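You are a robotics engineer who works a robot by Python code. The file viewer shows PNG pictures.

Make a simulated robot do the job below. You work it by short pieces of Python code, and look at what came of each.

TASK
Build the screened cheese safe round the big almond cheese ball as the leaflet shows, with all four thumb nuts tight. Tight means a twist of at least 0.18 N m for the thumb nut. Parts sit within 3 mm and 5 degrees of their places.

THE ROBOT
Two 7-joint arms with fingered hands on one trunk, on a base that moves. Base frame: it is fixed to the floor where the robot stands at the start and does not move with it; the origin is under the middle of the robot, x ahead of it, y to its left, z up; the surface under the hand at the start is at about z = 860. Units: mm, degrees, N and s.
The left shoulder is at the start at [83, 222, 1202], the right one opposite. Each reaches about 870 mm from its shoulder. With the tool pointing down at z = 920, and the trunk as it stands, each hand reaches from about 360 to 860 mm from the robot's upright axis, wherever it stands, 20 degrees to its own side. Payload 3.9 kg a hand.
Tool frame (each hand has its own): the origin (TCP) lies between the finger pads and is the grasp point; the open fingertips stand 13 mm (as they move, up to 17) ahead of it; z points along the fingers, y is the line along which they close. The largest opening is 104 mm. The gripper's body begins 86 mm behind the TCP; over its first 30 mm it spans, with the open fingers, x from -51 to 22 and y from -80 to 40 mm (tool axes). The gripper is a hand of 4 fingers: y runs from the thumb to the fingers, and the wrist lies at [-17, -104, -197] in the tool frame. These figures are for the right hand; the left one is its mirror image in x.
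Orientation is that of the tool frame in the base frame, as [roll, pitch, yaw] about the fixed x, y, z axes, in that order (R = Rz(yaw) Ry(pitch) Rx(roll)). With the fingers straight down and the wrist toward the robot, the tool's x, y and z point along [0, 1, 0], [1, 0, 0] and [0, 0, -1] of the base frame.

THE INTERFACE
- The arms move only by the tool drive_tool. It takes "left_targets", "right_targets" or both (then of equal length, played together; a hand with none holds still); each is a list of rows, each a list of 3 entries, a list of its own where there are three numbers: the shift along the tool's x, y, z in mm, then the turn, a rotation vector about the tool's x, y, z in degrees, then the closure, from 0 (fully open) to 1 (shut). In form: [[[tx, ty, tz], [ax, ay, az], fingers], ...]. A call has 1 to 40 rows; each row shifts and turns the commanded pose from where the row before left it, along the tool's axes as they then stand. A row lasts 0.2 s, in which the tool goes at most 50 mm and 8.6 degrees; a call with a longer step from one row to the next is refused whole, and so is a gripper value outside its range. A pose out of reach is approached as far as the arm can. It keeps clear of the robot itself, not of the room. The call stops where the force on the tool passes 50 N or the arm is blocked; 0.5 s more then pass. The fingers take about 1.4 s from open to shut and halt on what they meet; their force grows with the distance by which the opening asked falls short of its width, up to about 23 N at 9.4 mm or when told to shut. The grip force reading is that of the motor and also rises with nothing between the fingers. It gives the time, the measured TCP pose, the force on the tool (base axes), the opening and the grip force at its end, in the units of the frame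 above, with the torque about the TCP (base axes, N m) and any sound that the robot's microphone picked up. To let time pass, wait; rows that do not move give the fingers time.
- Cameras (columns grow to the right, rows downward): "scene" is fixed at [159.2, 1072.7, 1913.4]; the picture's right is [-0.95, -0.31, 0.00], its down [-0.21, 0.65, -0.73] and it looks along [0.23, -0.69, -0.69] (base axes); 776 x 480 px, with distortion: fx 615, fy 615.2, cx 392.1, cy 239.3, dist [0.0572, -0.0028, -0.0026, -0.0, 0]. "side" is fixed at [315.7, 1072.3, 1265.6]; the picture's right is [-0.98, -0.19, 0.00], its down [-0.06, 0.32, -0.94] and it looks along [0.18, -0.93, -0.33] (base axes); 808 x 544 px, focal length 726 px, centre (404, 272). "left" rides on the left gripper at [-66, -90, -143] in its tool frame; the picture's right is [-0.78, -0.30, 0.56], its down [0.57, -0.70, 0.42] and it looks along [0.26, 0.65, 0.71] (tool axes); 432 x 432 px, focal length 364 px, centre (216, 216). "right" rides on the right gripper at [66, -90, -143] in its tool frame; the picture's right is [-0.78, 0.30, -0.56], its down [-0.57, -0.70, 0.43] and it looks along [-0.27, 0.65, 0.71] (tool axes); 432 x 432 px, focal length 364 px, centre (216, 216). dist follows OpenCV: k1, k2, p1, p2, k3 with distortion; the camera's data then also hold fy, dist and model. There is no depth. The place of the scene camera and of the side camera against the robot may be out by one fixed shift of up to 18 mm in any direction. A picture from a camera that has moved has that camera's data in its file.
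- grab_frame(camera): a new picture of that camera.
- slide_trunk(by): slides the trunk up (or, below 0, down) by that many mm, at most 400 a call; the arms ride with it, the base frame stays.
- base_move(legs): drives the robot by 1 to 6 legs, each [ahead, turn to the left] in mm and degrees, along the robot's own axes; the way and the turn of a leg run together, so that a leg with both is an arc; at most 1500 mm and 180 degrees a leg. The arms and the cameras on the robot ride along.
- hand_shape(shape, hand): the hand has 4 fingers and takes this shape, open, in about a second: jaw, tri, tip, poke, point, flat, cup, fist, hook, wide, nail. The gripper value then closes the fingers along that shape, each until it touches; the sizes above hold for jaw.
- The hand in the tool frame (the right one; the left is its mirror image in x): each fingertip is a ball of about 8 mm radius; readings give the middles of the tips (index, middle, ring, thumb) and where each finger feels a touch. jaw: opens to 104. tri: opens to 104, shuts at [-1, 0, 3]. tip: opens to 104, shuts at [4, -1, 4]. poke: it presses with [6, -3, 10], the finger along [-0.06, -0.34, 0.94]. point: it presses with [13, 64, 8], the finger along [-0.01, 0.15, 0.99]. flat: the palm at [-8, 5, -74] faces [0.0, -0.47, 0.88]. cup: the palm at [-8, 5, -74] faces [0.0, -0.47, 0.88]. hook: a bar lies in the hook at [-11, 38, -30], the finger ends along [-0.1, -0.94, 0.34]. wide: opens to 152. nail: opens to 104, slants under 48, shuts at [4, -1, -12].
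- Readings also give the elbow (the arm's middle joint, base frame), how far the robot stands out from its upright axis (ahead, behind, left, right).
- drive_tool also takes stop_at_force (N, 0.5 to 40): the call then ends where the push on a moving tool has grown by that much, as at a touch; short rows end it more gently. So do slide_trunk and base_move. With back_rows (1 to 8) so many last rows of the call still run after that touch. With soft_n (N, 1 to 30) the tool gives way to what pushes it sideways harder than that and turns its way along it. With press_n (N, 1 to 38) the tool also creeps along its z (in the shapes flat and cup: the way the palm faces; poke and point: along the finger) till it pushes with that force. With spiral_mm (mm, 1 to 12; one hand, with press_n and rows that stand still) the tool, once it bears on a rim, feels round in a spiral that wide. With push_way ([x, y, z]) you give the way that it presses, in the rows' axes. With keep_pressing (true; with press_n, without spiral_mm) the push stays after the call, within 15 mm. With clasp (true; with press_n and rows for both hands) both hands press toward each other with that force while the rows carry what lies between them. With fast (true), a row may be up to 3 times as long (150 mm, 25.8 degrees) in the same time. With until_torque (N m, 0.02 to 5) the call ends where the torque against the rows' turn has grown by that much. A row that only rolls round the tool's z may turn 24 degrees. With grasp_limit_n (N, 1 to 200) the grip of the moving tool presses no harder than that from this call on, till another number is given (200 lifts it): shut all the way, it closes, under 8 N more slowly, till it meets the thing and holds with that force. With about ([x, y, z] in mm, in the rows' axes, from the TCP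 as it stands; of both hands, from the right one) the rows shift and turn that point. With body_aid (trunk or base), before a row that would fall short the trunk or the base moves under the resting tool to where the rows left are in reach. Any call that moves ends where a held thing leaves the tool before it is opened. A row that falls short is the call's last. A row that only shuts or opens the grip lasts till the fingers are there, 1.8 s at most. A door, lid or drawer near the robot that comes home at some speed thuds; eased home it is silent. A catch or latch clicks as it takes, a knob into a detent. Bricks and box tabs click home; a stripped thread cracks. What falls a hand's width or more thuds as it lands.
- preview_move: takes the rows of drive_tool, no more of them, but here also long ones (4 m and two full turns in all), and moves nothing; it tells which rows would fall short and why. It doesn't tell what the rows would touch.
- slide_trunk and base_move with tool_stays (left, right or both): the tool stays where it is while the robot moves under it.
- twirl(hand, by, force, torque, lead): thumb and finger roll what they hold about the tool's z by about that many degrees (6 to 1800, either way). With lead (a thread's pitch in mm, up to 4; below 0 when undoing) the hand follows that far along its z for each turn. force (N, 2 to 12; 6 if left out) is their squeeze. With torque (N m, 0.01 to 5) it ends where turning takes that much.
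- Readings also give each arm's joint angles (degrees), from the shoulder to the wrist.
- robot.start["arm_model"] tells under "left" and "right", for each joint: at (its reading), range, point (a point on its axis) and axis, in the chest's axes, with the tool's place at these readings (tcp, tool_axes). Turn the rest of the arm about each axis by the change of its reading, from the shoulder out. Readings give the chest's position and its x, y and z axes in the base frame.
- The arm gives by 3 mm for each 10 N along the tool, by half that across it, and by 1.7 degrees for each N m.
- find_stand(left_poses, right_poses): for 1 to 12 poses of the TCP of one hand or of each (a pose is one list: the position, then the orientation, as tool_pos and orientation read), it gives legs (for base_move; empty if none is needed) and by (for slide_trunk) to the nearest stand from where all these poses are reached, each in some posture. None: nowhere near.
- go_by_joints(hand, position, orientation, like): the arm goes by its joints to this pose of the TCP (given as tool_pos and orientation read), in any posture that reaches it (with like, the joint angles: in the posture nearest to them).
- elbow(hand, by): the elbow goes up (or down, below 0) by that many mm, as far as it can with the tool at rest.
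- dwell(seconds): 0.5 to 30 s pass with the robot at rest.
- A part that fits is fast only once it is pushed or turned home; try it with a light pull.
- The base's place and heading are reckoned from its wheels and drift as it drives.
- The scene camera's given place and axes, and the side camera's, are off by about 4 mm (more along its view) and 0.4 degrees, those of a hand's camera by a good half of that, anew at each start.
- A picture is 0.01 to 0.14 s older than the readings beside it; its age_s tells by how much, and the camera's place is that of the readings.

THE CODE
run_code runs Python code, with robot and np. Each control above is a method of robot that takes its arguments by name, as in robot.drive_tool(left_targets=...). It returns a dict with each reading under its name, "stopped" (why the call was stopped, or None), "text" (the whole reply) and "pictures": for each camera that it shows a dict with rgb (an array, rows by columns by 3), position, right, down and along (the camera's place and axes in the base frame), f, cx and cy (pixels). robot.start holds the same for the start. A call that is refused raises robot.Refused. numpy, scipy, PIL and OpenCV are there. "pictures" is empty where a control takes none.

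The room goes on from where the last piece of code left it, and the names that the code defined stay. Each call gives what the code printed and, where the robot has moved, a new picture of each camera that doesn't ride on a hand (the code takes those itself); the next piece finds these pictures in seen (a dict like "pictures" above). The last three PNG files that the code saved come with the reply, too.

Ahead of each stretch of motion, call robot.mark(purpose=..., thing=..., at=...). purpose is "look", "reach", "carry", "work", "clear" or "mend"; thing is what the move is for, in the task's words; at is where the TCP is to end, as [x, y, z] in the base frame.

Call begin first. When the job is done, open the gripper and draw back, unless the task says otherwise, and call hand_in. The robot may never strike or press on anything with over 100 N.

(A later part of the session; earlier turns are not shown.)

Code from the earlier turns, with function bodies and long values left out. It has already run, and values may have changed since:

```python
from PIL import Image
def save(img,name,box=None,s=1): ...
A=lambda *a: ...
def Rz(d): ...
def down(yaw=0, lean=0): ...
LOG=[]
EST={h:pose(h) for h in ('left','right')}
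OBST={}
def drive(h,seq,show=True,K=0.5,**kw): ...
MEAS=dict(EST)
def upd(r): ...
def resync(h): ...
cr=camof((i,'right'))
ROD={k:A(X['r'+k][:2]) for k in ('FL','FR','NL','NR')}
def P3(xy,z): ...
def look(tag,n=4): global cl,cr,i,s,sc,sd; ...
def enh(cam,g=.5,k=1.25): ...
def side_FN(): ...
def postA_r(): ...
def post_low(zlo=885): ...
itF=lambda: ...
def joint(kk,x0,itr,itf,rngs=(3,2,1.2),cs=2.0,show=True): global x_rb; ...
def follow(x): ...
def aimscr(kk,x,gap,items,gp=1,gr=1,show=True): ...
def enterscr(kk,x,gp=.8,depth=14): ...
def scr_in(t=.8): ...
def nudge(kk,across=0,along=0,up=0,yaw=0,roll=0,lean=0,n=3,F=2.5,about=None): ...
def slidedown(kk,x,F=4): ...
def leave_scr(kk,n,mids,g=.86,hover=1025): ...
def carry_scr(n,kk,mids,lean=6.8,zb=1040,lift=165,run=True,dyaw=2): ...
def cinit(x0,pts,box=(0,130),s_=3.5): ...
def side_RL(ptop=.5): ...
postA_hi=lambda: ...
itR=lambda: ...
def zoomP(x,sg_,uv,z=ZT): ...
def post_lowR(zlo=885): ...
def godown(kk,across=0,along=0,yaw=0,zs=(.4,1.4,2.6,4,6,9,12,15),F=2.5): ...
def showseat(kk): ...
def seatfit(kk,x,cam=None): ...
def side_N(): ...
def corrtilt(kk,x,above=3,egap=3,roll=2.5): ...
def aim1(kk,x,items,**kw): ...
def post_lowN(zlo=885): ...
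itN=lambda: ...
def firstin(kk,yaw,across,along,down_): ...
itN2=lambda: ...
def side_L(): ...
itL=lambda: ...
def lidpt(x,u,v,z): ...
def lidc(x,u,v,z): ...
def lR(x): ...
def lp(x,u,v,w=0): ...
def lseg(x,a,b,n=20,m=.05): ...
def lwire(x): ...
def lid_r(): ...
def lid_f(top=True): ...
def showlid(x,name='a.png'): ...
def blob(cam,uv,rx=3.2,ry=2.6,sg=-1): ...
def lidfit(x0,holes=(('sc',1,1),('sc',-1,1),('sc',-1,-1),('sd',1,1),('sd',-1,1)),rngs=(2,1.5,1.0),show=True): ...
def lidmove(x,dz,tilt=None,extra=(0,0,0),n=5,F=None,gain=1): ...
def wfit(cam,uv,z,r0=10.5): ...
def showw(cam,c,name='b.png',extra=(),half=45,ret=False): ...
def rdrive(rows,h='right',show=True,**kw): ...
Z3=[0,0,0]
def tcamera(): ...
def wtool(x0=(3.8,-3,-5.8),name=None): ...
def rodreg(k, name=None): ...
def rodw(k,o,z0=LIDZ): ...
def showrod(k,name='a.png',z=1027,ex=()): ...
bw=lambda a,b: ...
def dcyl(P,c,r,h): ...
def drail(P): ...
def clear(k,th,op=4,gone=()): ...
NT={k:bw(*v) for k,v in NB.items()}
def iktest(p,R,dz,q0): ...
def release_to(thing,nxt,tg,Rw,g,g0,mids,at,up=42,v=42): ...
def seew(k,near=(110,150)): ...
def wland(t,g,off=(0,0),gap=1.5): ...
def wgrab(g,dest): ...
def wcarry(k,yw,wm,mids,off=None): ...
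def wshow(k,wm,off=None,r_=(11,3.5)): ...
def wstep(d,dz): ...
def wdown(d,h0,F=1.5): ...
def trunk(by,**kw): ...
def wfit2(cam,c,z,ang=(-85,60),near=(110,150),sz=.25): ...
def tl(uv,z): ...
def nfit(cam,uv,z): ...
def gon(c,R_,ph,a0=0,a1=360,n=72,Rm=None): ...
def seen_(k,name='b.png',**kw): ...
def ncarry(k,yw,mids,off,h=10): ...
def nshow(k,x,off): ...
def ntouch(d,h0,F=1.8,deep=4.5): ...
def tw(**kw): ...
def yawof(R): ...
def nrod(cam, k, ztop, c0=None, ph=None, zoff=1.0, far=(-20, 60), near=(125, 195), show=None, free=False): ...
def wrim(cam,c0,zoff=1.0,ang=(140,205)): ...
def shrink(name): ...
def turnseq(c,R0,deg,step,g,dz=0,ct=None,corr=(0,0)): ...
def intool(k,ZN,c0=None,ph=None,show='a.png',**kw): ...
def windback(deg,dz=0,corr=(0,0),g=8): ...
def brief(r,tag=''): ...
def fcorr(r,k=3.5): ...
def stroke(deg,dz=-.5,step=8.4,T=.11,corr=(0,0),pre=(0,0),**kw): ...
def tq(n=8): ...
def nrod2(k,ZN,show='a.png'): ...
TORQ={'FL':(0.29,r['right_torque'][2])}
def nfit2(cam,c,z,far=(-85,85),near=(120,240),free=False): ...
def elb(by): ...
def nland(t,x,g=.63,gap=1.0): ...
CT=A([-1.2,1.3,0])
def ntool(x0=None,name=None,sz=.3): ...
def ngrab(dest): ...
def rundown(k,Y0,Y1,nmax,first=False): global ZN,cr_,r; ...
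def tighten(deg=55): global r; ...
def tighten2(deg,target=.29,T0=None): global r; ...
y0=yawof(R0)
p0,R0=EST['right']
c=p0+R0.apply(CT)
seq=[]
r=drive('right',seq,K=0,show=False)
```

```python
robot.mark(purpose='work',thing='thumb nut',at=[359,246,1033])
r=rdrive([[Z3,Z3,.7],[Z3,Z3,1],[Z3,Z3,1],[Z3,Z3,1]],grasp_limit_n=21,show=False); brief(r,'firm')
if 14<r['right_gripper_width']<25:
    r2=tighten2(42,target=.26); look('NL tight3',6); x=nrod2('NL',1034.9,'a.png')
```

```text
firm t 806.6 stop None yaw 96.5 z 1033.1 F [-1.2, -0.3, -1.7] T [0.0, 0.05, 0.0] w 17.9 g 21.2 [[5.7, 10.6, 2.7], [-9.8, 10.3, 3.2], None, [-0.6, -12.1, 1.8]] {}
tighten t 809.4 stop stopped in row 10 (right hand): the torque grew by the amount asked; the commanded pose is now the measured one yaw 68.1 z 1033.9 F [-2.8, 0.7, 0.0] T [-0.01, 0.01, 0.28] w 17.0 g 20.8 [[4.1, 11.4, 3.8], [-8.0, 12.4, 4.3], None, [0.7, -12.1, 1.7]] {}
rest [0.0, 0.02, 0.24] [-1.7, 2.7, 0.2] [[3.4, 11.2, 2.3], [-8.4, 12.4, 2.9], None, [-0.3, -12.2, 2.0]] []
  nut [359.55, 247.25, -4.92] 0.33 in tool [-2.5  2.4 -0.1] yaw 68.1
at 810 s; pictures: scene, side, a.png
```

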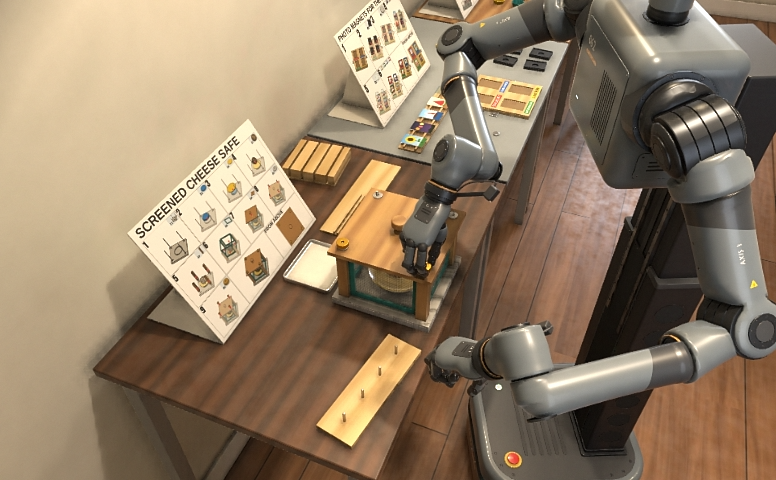

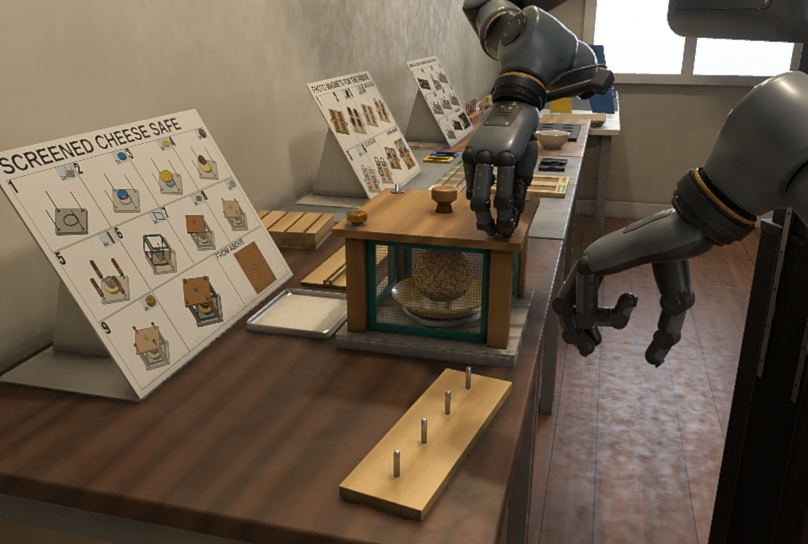

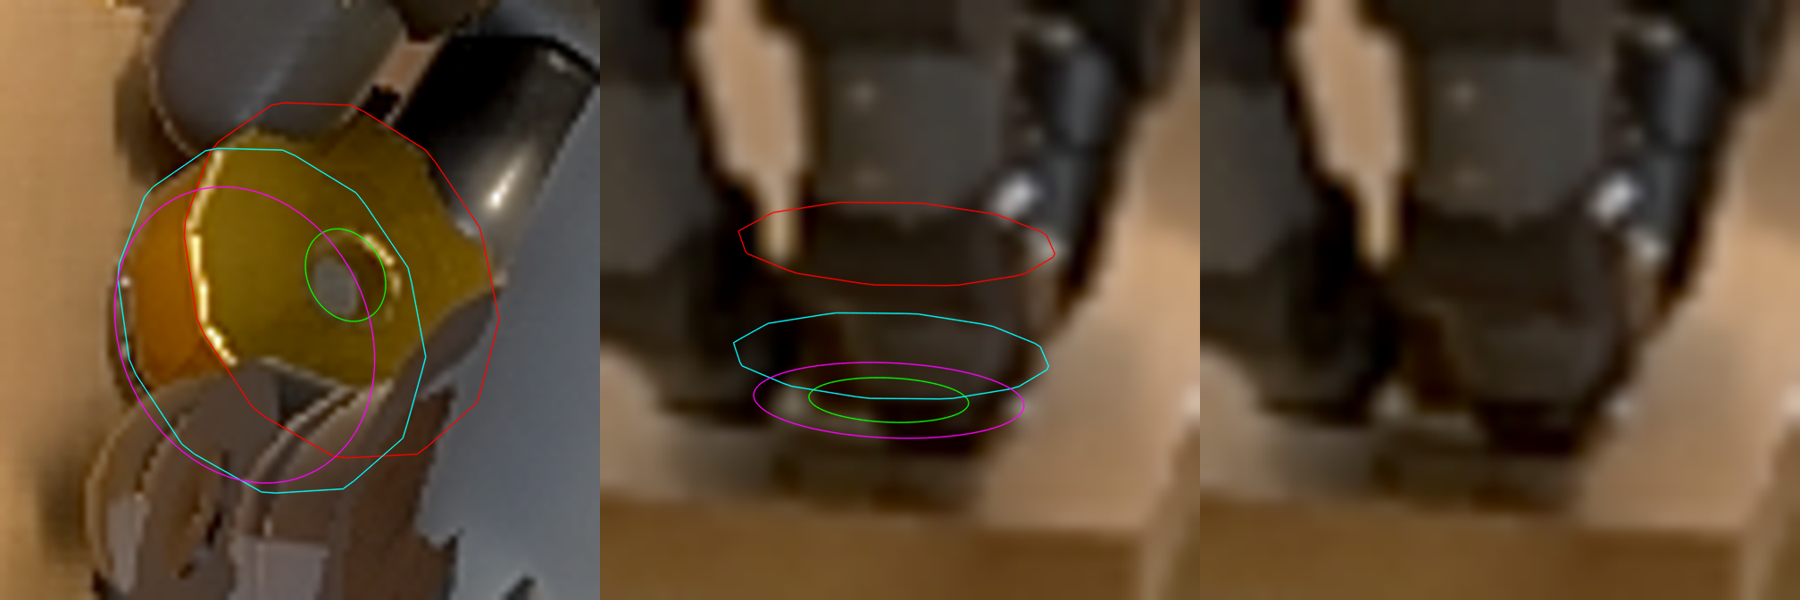

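```python
TORQ['NL']=(.28,.24); OBST['rodNL']=(P3(ROD['NL'],1020),P3(ROD['NL'],1028),13)
Rn=down(100); tg=P3(NT[3],901)-Rn.apply(CT)
r=release_to('thumb nut','thumb nut',tg,Rn,.66,.62,[((440,142,1098),80),((545,10,1085),92),((598,-58,1020),100)],P3(NT[3],881),up=50)
if r is not None:
    look('nut3 hover',8); t,xn=seen_(3,far=(-20,85),near=(110,200)); save(cr['rgb'],'a.png') if False else Image.fromarray(cr['rgb']).resize((864,864),Image.LANCZOS).save('a.png')
```

```text
check ({'upper': (290, 'lidR'), 'fore': (161, 'knob'), 'hand': (83, 'rodNL'), 'cam': (152, 'lidN')}, np.float64(0.1), array([ 48.,  59., -75.,  74., 124., -45., -82.])) every row is in reach
t 815.5 stopped: None
  right [603.0, -67.5, 899.1] [179.8, 0.3, -170.7] F [-0.8, 0.5, 0.1] T [0.0, -0.01, -0.02] w 35.7 g 0.1 el [396.5, -309.9, 1306.5] q [46.5, 59.3, -73.9, 74.1, 123.2, -44.2, -81.4]
    right joints allow a turn about the tool's z of : [30.0, -120.0]
  fused [602.45 -67.93 899.41] meas-target [-1.   -1.24 -1.59] [ 0.2  -0.16 -0.71] rows 19
nut [602.97, -67.32, -14.22, 12.93, 9.33, 3.26] 0.1 in tool [-0.6  0.5 18.8]
at 816 s; pictures: scene, side, b.png, a.png
```

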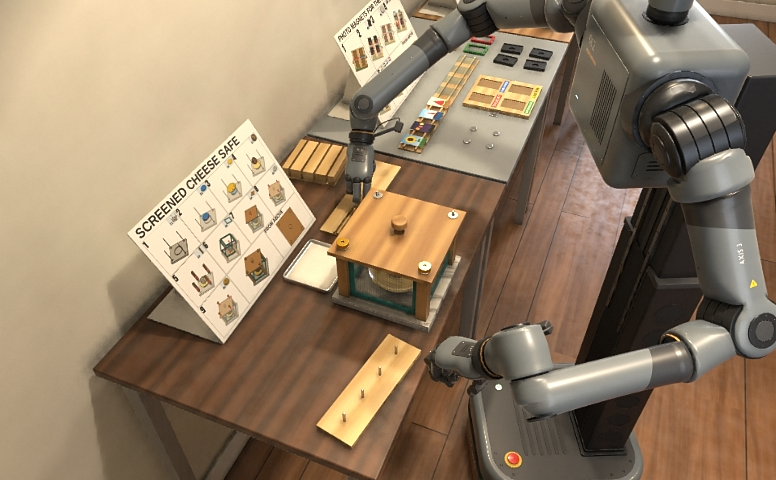

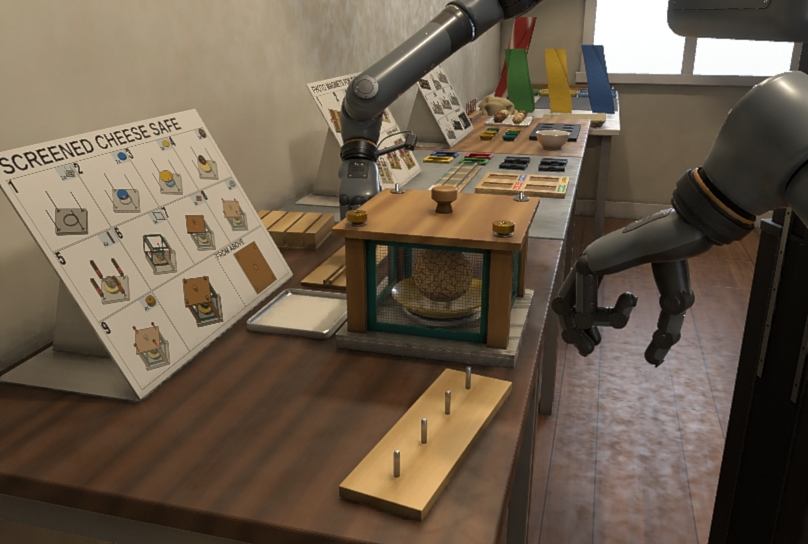

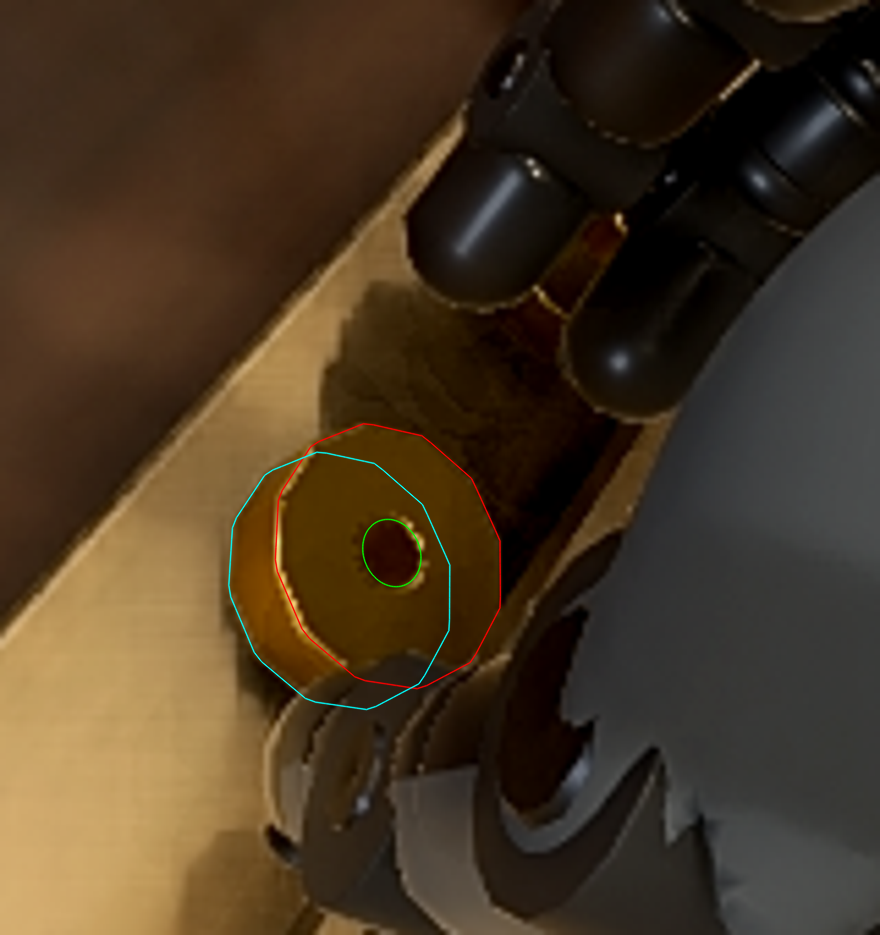

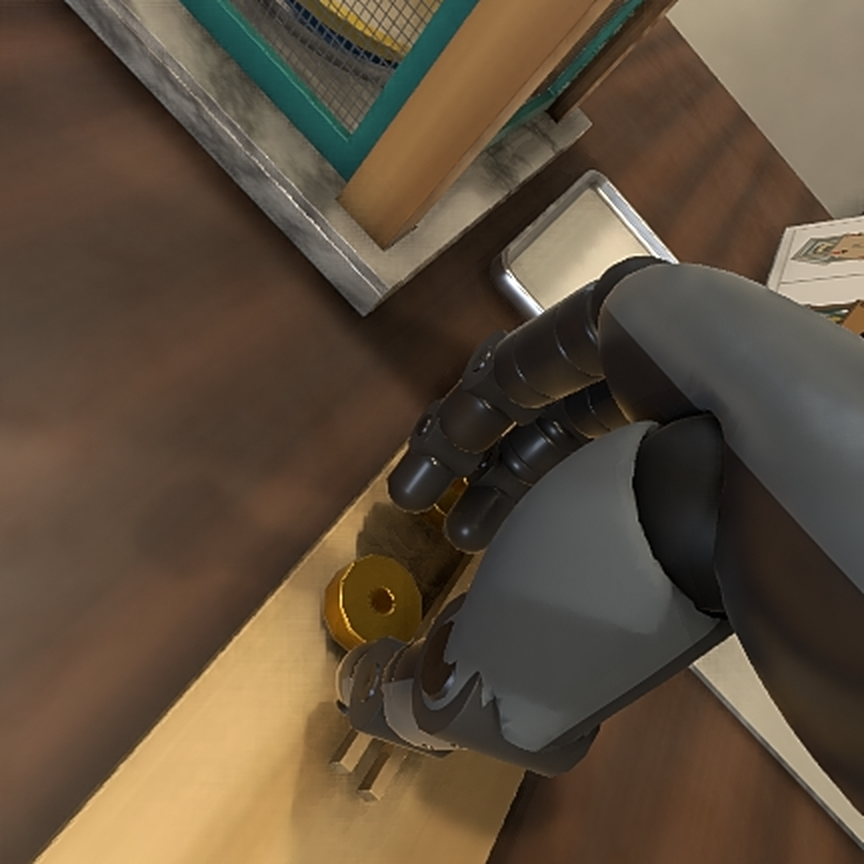

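```python
def nland2(t,dy,g=.68,gap=1.0):
    p0,R0=EST['right']; c=p0+R0.apply([t[0],t[1],0]); H=t[2]-gap; seq=[]
    for f,z in ((.4,.1),(.8,.3),(1,.52),(1,.72),(1,.88),(1,.97),(1,1)):
        R=Rz(dy*f)*R0; m=(p0+R0.apply(CT))*(1-f)+c*f; seq.append((m-R.apply(CT)-A([0,0,H*z]),R,g))
    return drive('right',seq,K=0,stop_at_force=2.5)
r=nland2(t,-4,g=.66)
if not r['stopped']:
    ok=ngrab('FR'); print(ok)
    if ok: nt=ntool(name='a.png')
else:
    look('land3',6); t,xn=seen_(3,far=(-20,85),near=(110,200))
```

```text
t 817.1 stopped: None
  right [601.4, -69.4, 885.6] [179.7, 0.2, -174.4] F [0.2, -0.7, 2.8] T [0.09, -0.03, 0.0] w 35.5 g 0.0 el [391.0, -311.2, 1301.5] q [44.9, 58.5, -73.9, 73.5, 122.7, -41.0, -79.5]
    right_touch : [None, [-11.2, 37.8, 3.3], None, None]
    right joints allow a turn about the tool's z of : [20.0, -60.0]
  fused [600.74 -69.99 884.98] meas-target [-2.11 -2.43  1.79] [ 0.27 -0.13 -0.41] rows 7
shut t 818.9 stop None yaw 95.6 z 884.5 F [-1.1, -0.2, -0.5] T [0.02, -0.01, 0.03] w 16.6 g 6.6 [[5.0, 8.8, 3.8], [-10.6, 11.4, 4.0], None, [-2.0, -11.5, 2.7]] {}
lift t 820.0 stop None yaw 95.5 z 902.8 F [0.4, -0.1, -0.5] T [0.0, 0.0, 0.03] w 15.9 g 8.9 [[4.7, 8.8, 4.0], [-9.9, 12.1, 4.6], None, [-1.6, -11.4, 2.9]] {}
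True
nut in tool [-2.76, 0.6, 0.62, 3.55, -3.04, 23.75] 0.38
at 820 s; pictures: scene, side, a.png
```

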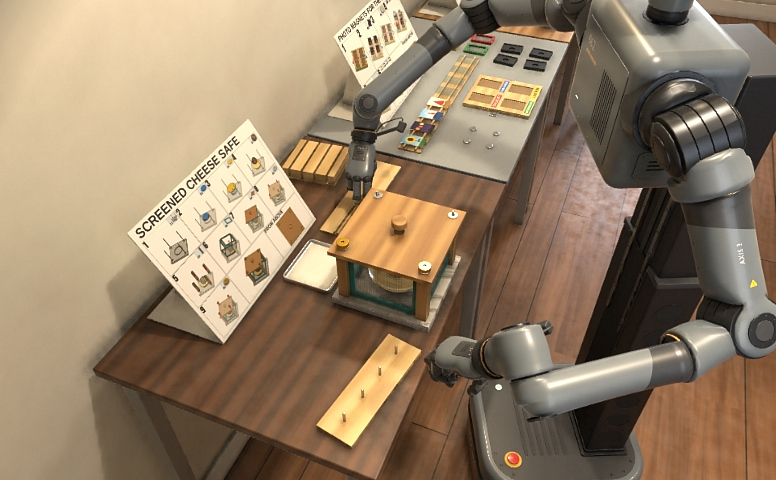

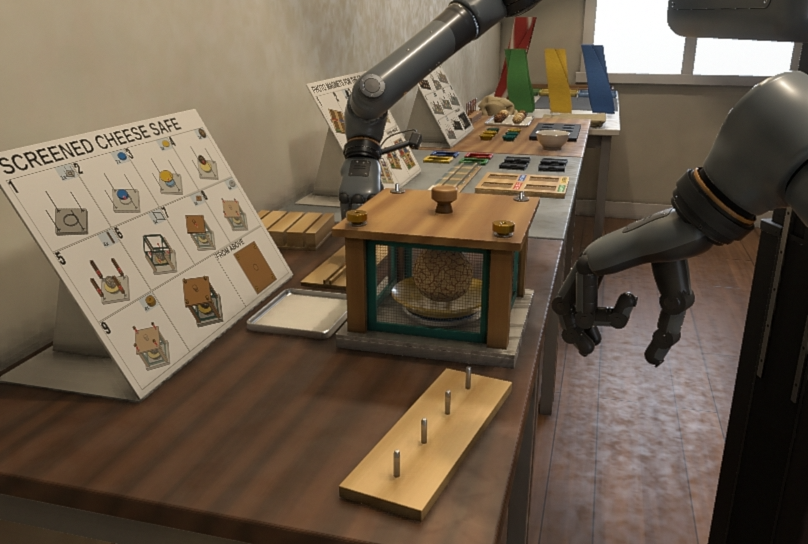

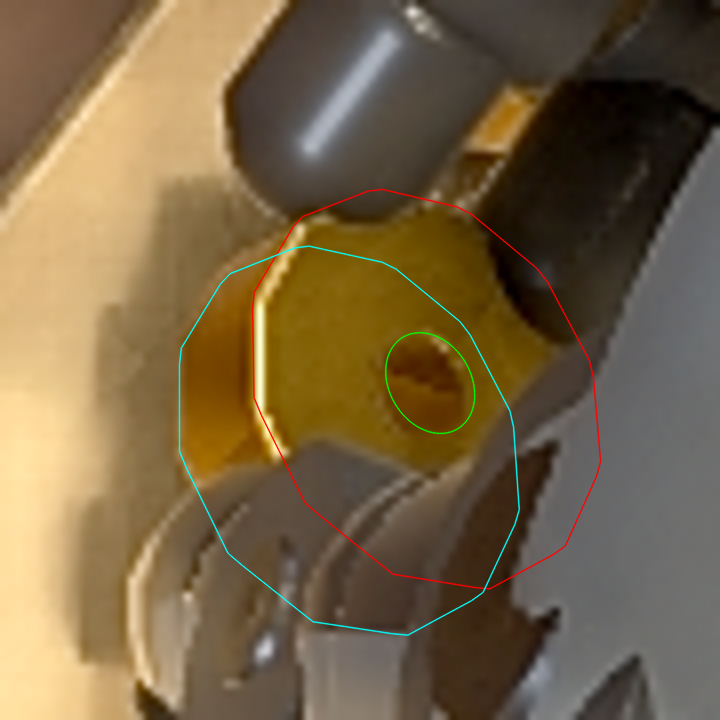

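```python
for z0 in (.6,1.5,2.5,3.5):
    x=ntool([-2.5,1.2,z0,0,0,0],sz=.1)
x=ntool([-2.8,1.4,2.5,0,0,0],sz=1.5,name='a.png')
print(r['right_fingertips'])
for j in range(len(LOG)-1,max(0,len(LOG)-60),-1):
    if 'nut' in str(LOG[j].get('tag','')): print(j,LOG[j].get('tag'))
print(LOG[-1].keys())
```

```text
nut in tool [-3.2, 0.07, 0.6, 2.43, 0.97, 23.36] 0.37
nut in tool [-3.12, 0.65, 1.5, 2.15, -2.31, -4.84] 0.36
nut in tool [-3.46, 1.57, 2.5, 1.94, -2.36, 22.28] 0.36
nut in tool [-3.87, 2.08, 3.5, 0.64, -2.03, 22.0] 0.36
nut in tool [-5.45, 3.76, 6.51, 0.74, 1.93, 23.58] 0.29
[[9.1, 25.7, 4.0], [-11.4, 25.9, 4.0], [-30.1, -7.1, -53.8], [-0.8, -26.0, 2.5]]
207 lift nut
206 nut3 hover
194 lift nut
189 nut FL
188 nut FL
187 nut FL
186 nut FL
185 nut FL
184 nut FL
dict_keys(['tag', 'L', 'R', 'tipsL', 'tipsR', 'scene', 'side', 'left', 'right'])
at 820 s; pictures: a.png
```

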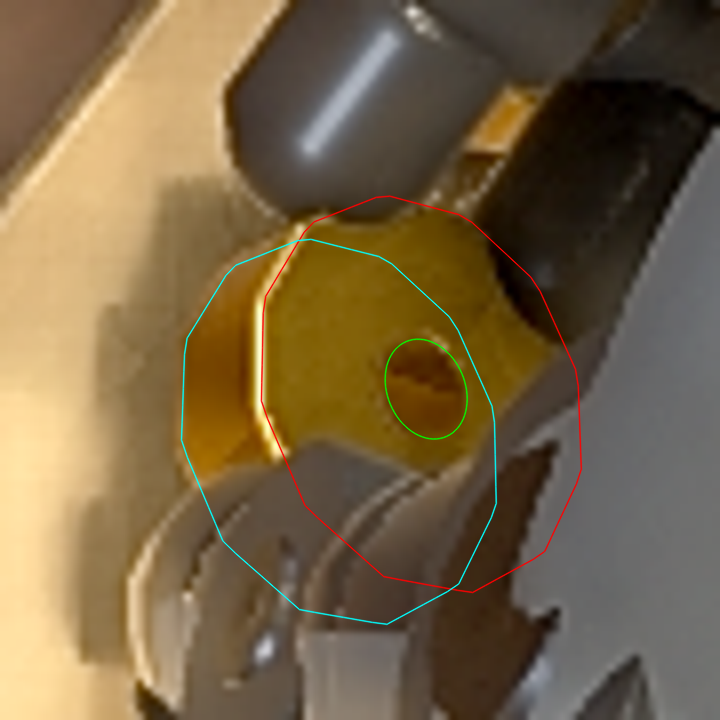

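```python
robot.mark(purpose='mend',thing='thumb nut',at=[602,-74,881])
p0,R0=EST['right']; print(p0)
seq=[(p0+A([0,-5*a,-z]),R0,1) for a,z in ((.4,3),(.8,8),(1,12),(1,15),(1,17),(1,18.2),(1,19))]
r=drive('right',seq,K=0,stop_at_force=2.5,show=False); brief(r,'down')
p0,R0=EST['right']; zm=MEAS['right'][0][2]; dz=881.6-zm; print(dz)
d=R0.apply([-2.3,0,0])
r=drive('right',[(p0,R0,.69),(p0+d*.6+A([0,0,dz*.4]),R0,.69),(p0+d+A([0,0,dz*.85]),R0,.69),(p0+d+A([0,0,dz]),R0,.69)],K=0,stop_at_force=3,show=False); brief(r,'deeper'); print(MEAS['right'][0])
if not r['stopped'] and r['right_force'][2]<2:
    ok=ngrab('FR'); print(ok)
    if ok: nt=ntool(name='a.png')
```

```text
[601.7 -69.6 902.8]
down t 821.5 stop None yaw 95.7 z 884.6 F [0.6, 0.2, -0.1] T [-0.02, 0.0, 0.02] w 16.0 g 8.7 [[4.5, 9.3, 3.9], [-9.0, 10.5, 4.2], None, [-0.1, -10.5, 2.9]] {}
-3.028002319146367
deeper t 823.6 stop None yaw 95.6 z 881.0 F [1.0, -0.7, 1.2] T [-0.04, -0.01, -0.02] w 30.7 g 0.1 [None, None, None, [3.9, -29.0, 12.8]] {}
[605.  -73.8 881. ]
shut t 825.2 stop None yaw 95.6 z 881.1 F [0.4, -1.5, 1.7] T [-0.04, -0.06, 0.01] w 15.7 g 7.1 [[5.0, 10.7, 4.3], [-7.9, 11.2, 4.1], None, [0.1, -13.7, 5.4]] {}
lift t 826.3 stop None yaw 95.6 z 901.3 F [0.5, 0.9, 0.2] T [-0.01, 0.02, 0.01] w 14.9 g 8.7 [[4.9, 10.6, 3.3], [-8.3, 10.7, 4.0], None, [-1.8, -12.0, 3.2]] {}
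False
at 826 s; pictures: scene, side
```

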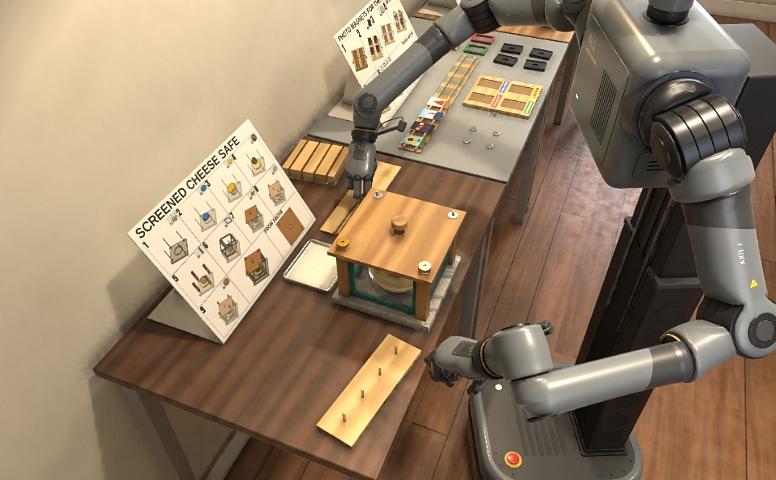

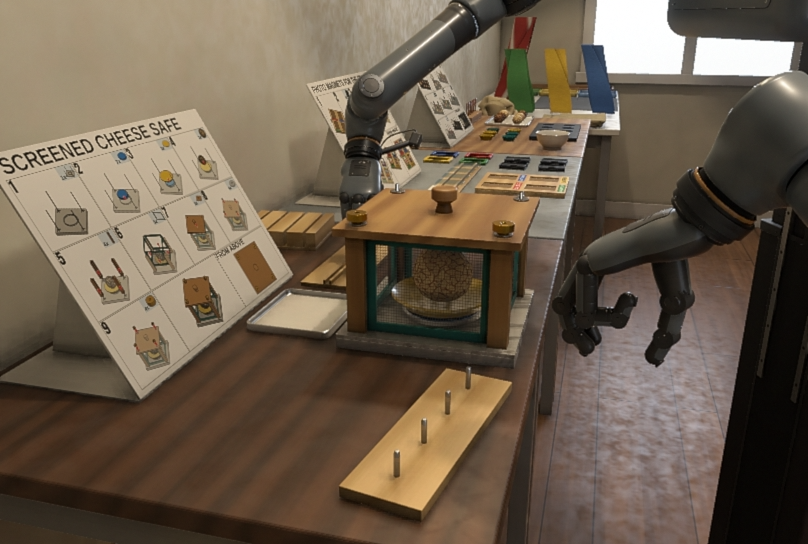

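```python
nt=ntool([-1.6,1.2,.4,0,0,0],name='a.png'); print(ntool.bot, r['right_fingertips'])
Image.fromarray(enh(cr,.8,1.1)['rgb'] if isinstance(enh(cr,.8,1.1),dict) else cr['rgb']).resize((864,864),Image.LANCZOS).save('b.png')
```

```text
nut in tool [-0.96, 1.47, 0.43, 1.62, -0.55, 20.87] 0.27
[-1.1  1.1 13.7] [[9.3, 24.2, 3.9], [-11.6, 24.0, 3.7], [-29.7, -6.9, -54.4], [-1.0, -24.7, 3.5]]
at 826 s; pictures: a.png, b.png
```

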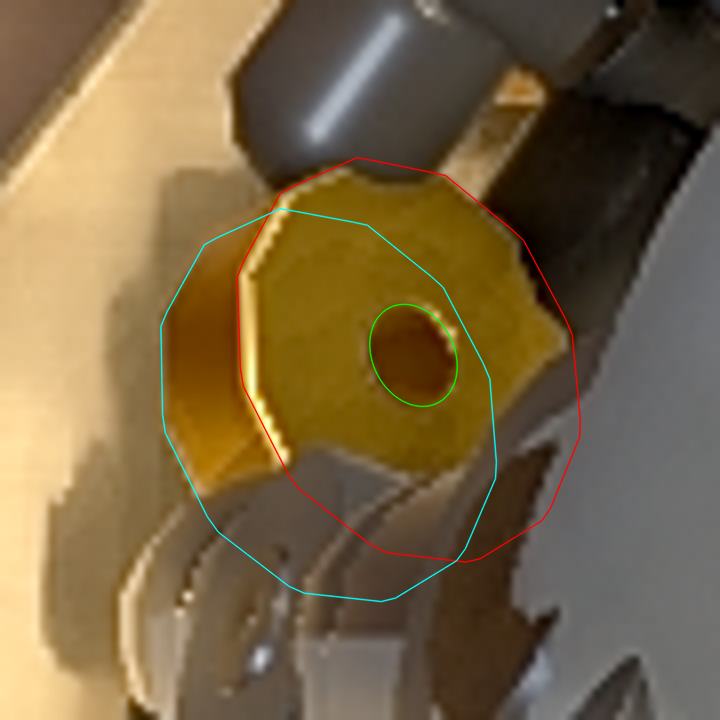

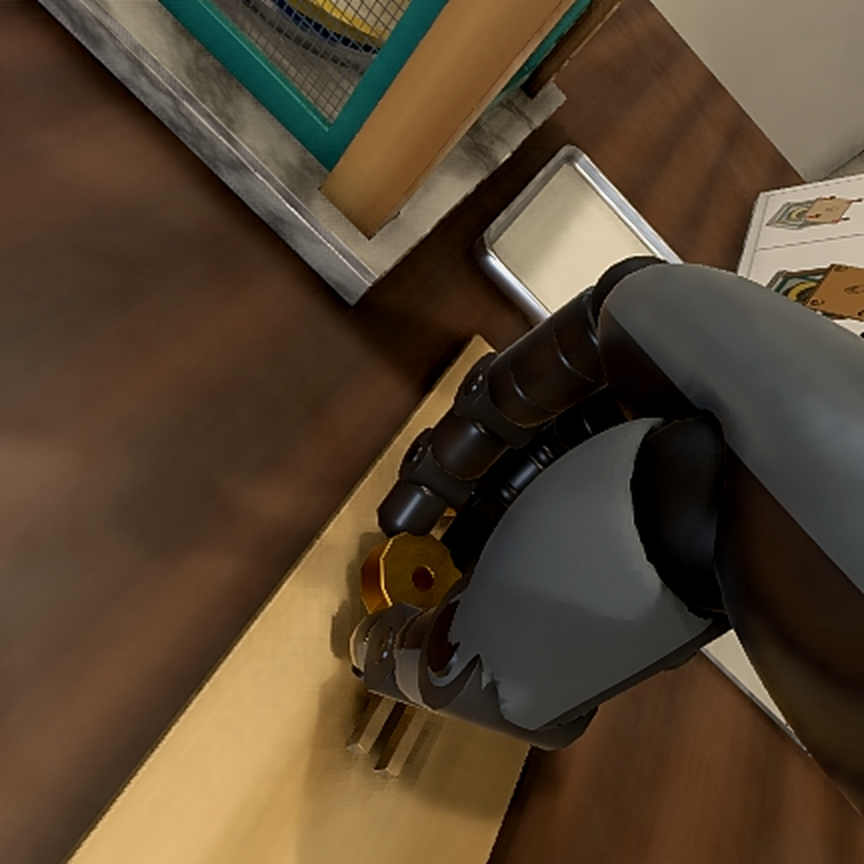

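```python
off=(2.0,0,1)
r=ncarry('FR',160,[((604,-72,990),105),((580,-20,1082),140)],off,h=8)
if r is not None:
    nt=ntool(nt); nshow('FR',nt,off)
```

```text
check ({'upper': (327, 'other_upper'), 'fore': (189, 'lidF'), 'hand': (100, 'rodFR'), 'cam': (166, 'lidR')}, np.float64(0.2), array([ 66.,  51., -73.,  86., 119., -82., -99.])) every row is in reach
t 830.0 stopped: None
  right [530.3, 51.8, 1053.2] [-179.7, 0.0, -110.1] F [-0.7, 1.0, -0.4] T [0.02, 0.01, 0.0] w 14.8 g 9.1 el [439.9, -240.7, 1357.2] q [65.1, 50.8, -72.2, 85.3, 118.0, -82.3, -98.2]
    right_touch : [[4.9, 10.9, 3.8], [-7.5, 11.8, 4.5], None, [-2.1, -11.7, 2.6]]
    right joints allow a turn about the tool's z of : [70.0, -100.0]
  fused [ 529.88   51.98 1052.54] meas-target [ 1.9  -0.13  0.01] [-0.23 -0.26 -0.16] rows 18
nut in tool [-1.33, 1.34, 0.43, 1.32, 2.68, 16.88] 0.21
model bottom - rod tip [ 1.9 -0.6  8. ]
at 830 s; pictures: scene, side, a.png
```

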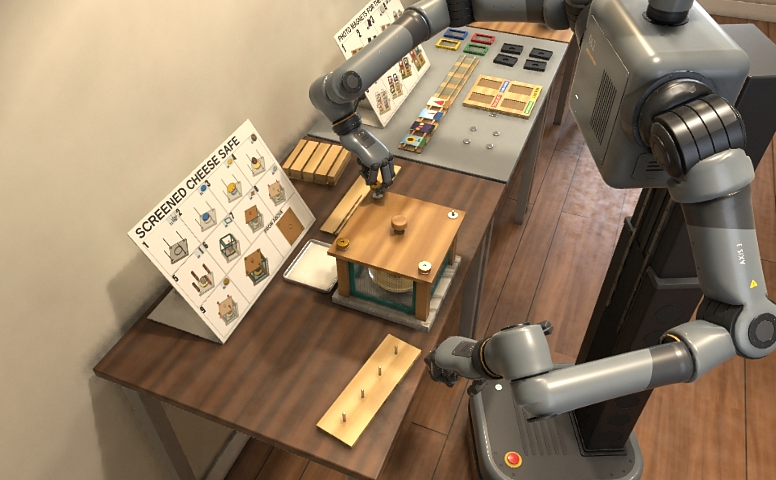

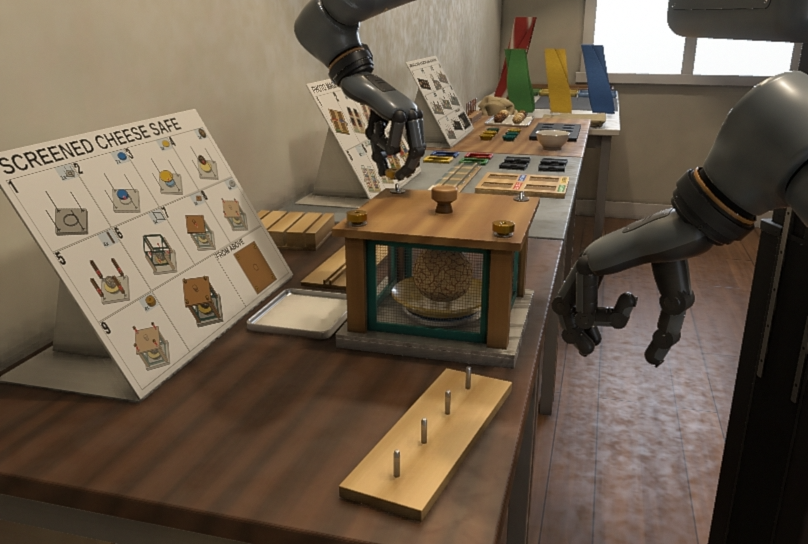

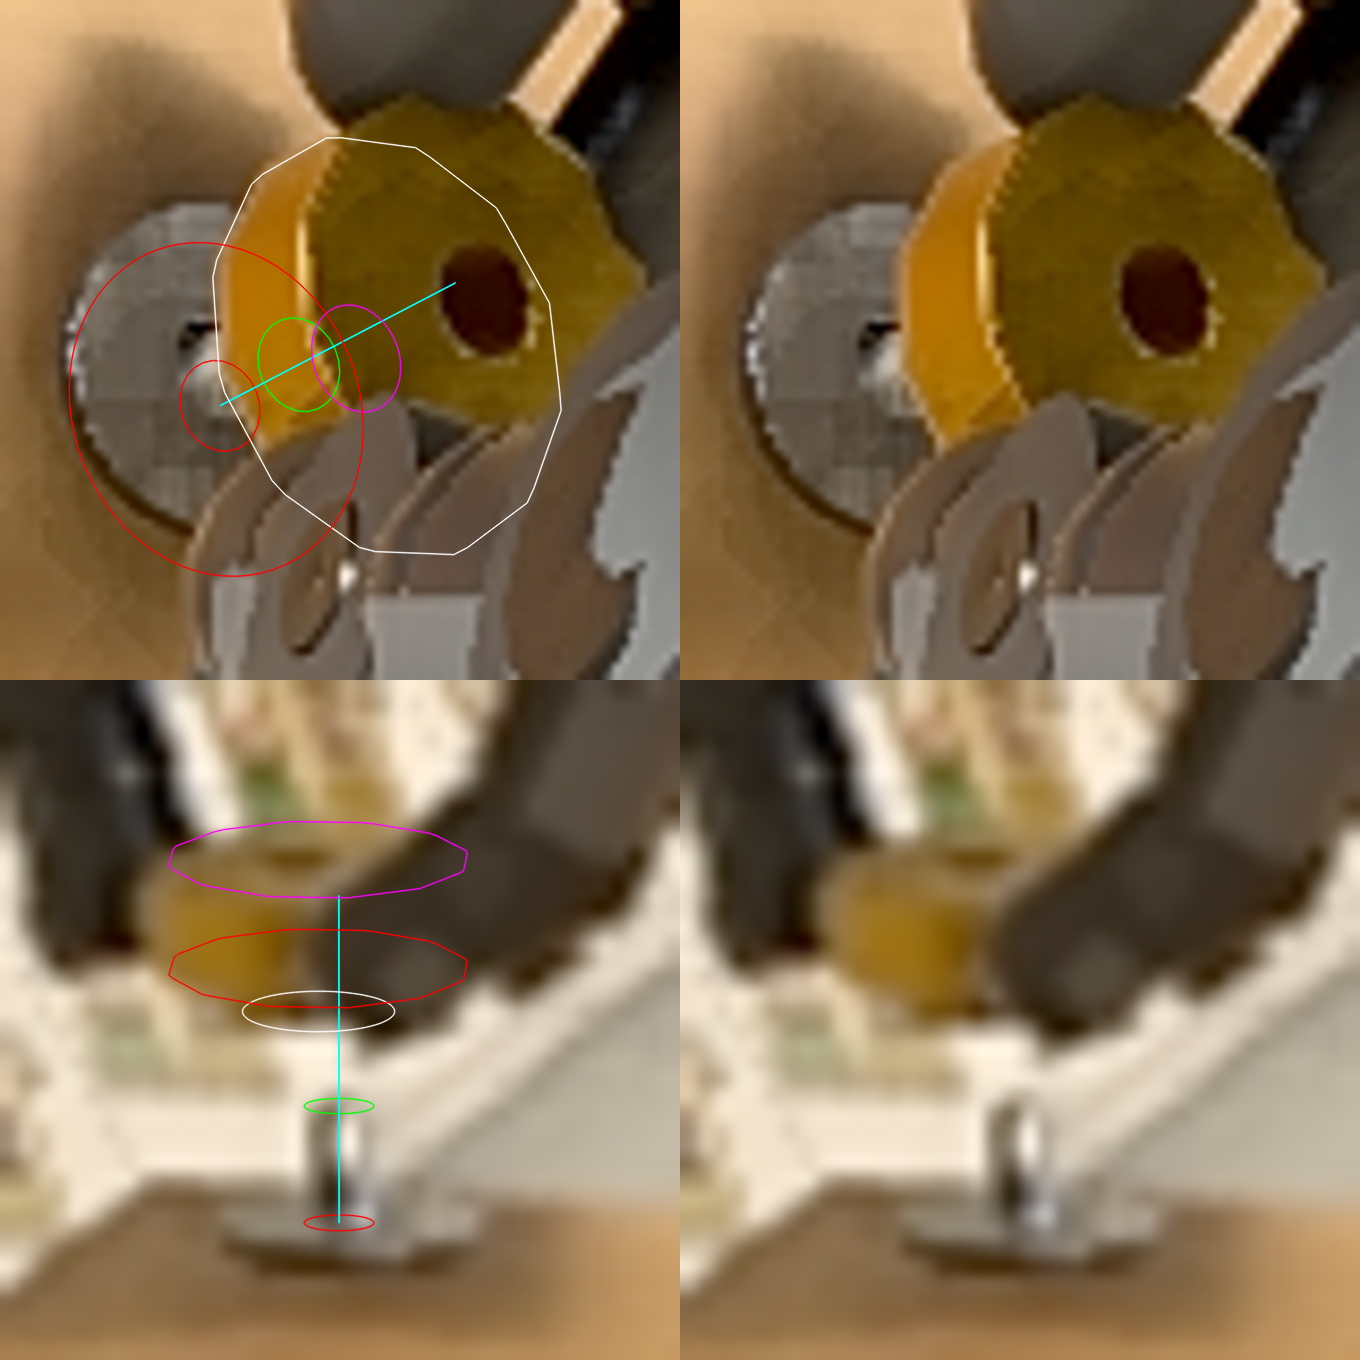

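```python
r=wstep((-3.4,-1.6),4); look('n hover FR2',8); off=(3.5,2.2,1); nt=ntool(nt); nshow('FR',nt,off)
```

```text
t 831.2 stopped: None
  right [526.5, 50.6, 1048.3] [-179.7, 0.0, -110.1] F [0.0, 0.3, -1.0] T [0.02, 0.02, -0.04] w 14.8 g 9.0 el [438.3, -244.5, 1360.8] q [65.9, 51.7, -74.0, 86.6, 118.9, -80.9, -98.3]
    right_touch : [[4.7, 10.5, 3.7], [-8.4, 10.5, 4.1], None, [-1.5, -12.0, 2.8]]
    right joints allow a turn about the tool's z of : [70.0, -100.0]
  fused [ 525.87   50.11 1048.58] meas-target [ 1.29 -0.39  0.06] [-0.2  -0.25 -0.14] rows 5
nut in tool [-1.33, 1.32, 0.43, 1.28, 2.86, 17.16] 0.21
model bottom - rod tip [-0.6 -0.3  4.1]
at 831 s; pictures: scene, side, a.png
```

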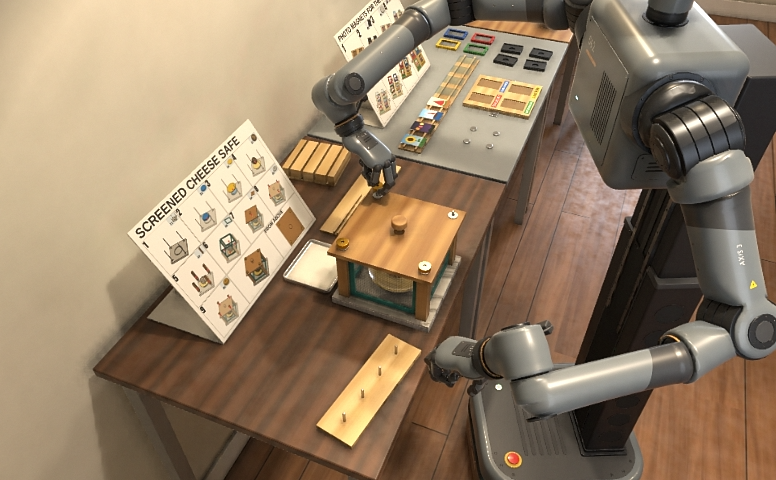

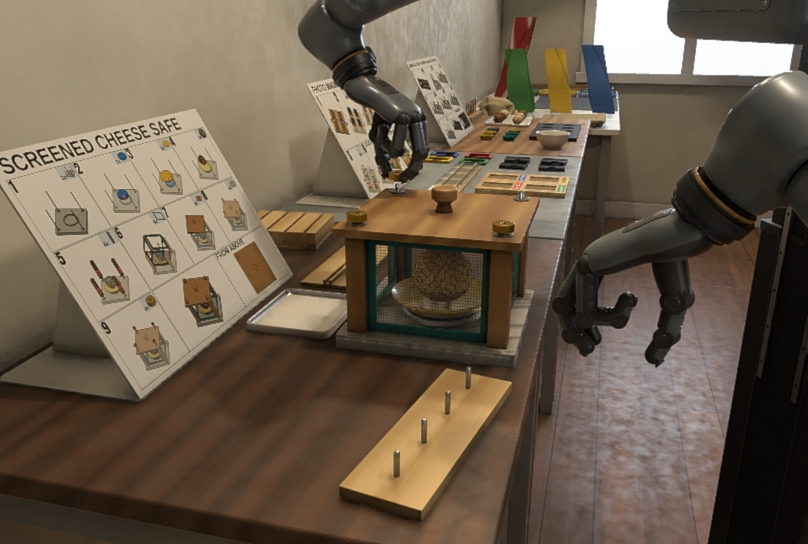

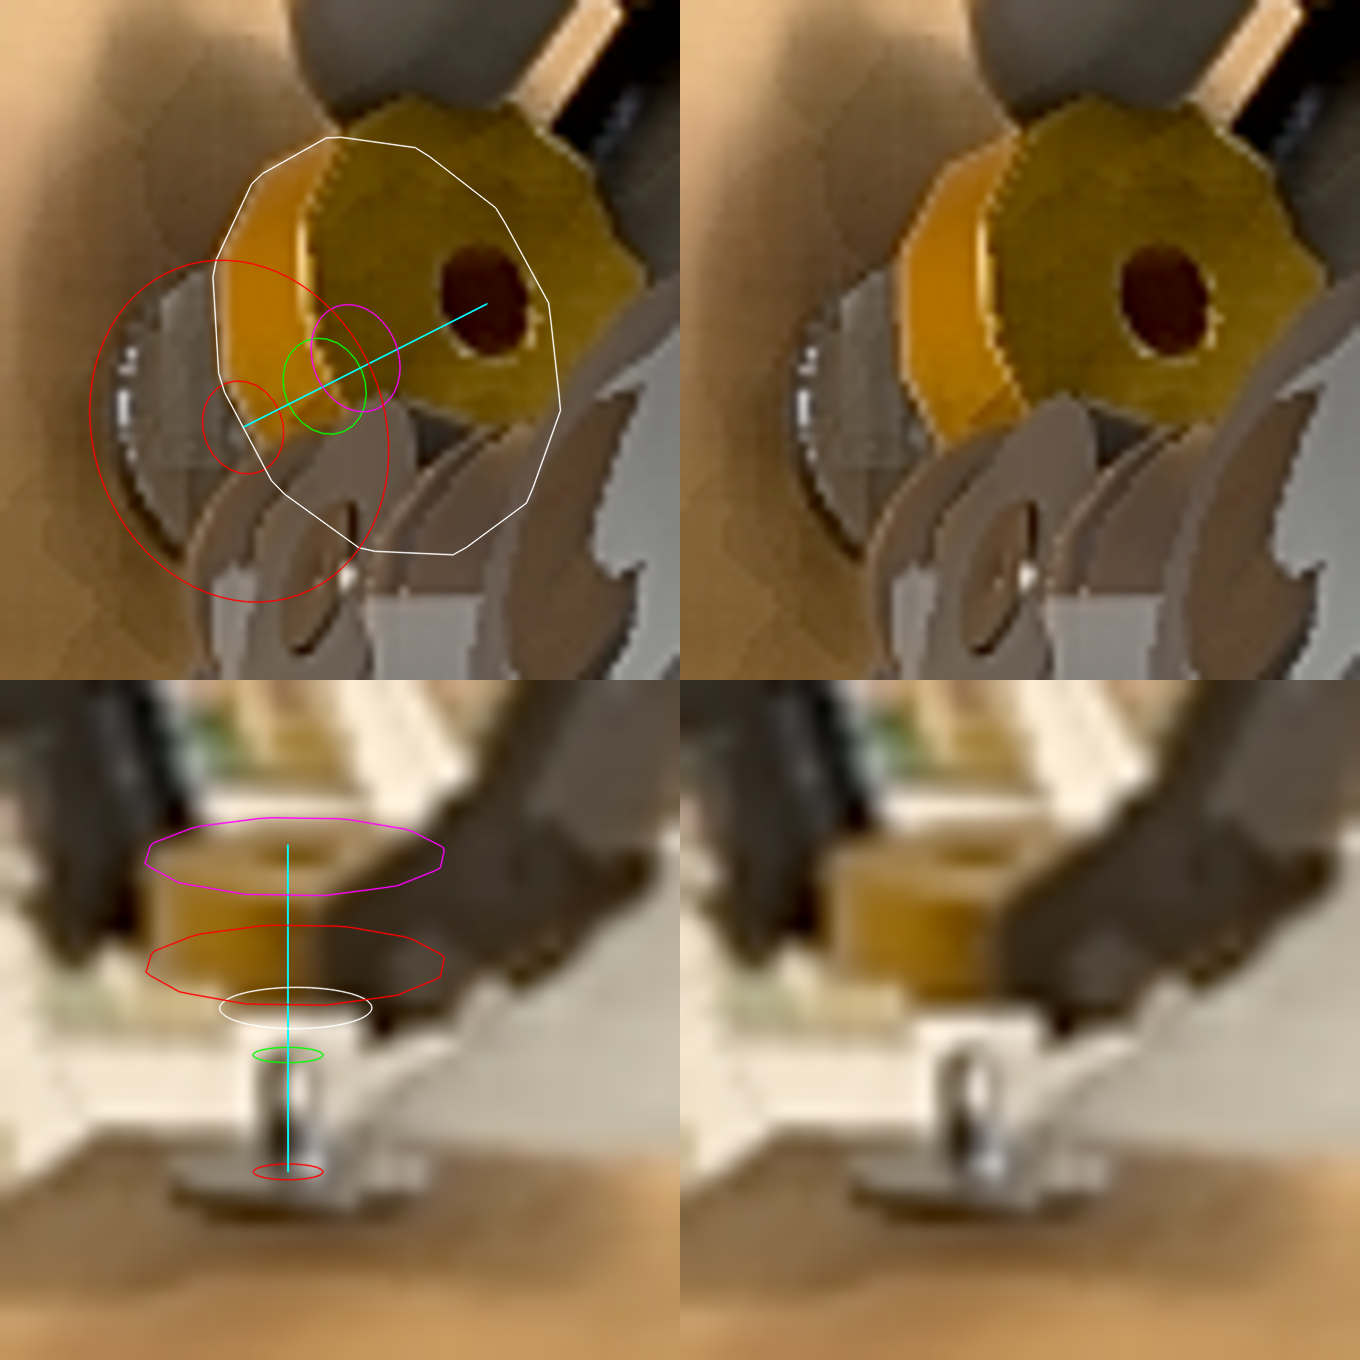

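```python
r=ntouch((.6,.8),4.6,F=2.2,deep=7.5); look('n on FR',8); nt=ntool(nt); nshow('FR',nt,off)
```

```text
t 833.1 stopped: stopped in row 7 (right hand): the force on the tool changed by as much as was asked; the commanded pose now lies on the row's line, as far along as the tool got
  right [527.2, 50.7, 1045.0] [-179.7, 0.0, -110.1] F [0.6, 0.1, 0.2] T [-0.03, 0.0, 0.01] w 15.3 g 9.3 el [438.5, -241.1, 1355.0] q [65.6, 51.2, -73.9, 86.1, 118.6, -80.8, -98.5]
    right_touch : [[5.9, 11.0, 3.1], [-8.0, 12.3, 2.9], None, [-1.1, -12.0, 3.2]]
    right joints allow a turn about the tool's z of : [70.0, -100.0]
    stopped in row 7 (right hand) : the force on the tool changed by as much as was asked; the commanded pose now lies on the row's line, as far along as the tool got
  fused [ 526.73   50.55 1045.21] meas-target [ 1.55 -0.75  8.79] [-0.22 -0.2  -0.16] rows 12
below tip -1.2303625204729993
nut in tool [-0.82, 2.18, 0.44, 0.28, -1.0, 22.77] 0.33
model bottom - rod tip [-0.7  0.9  0.7]
at 833 s; pictures: scene, side, a.png
```

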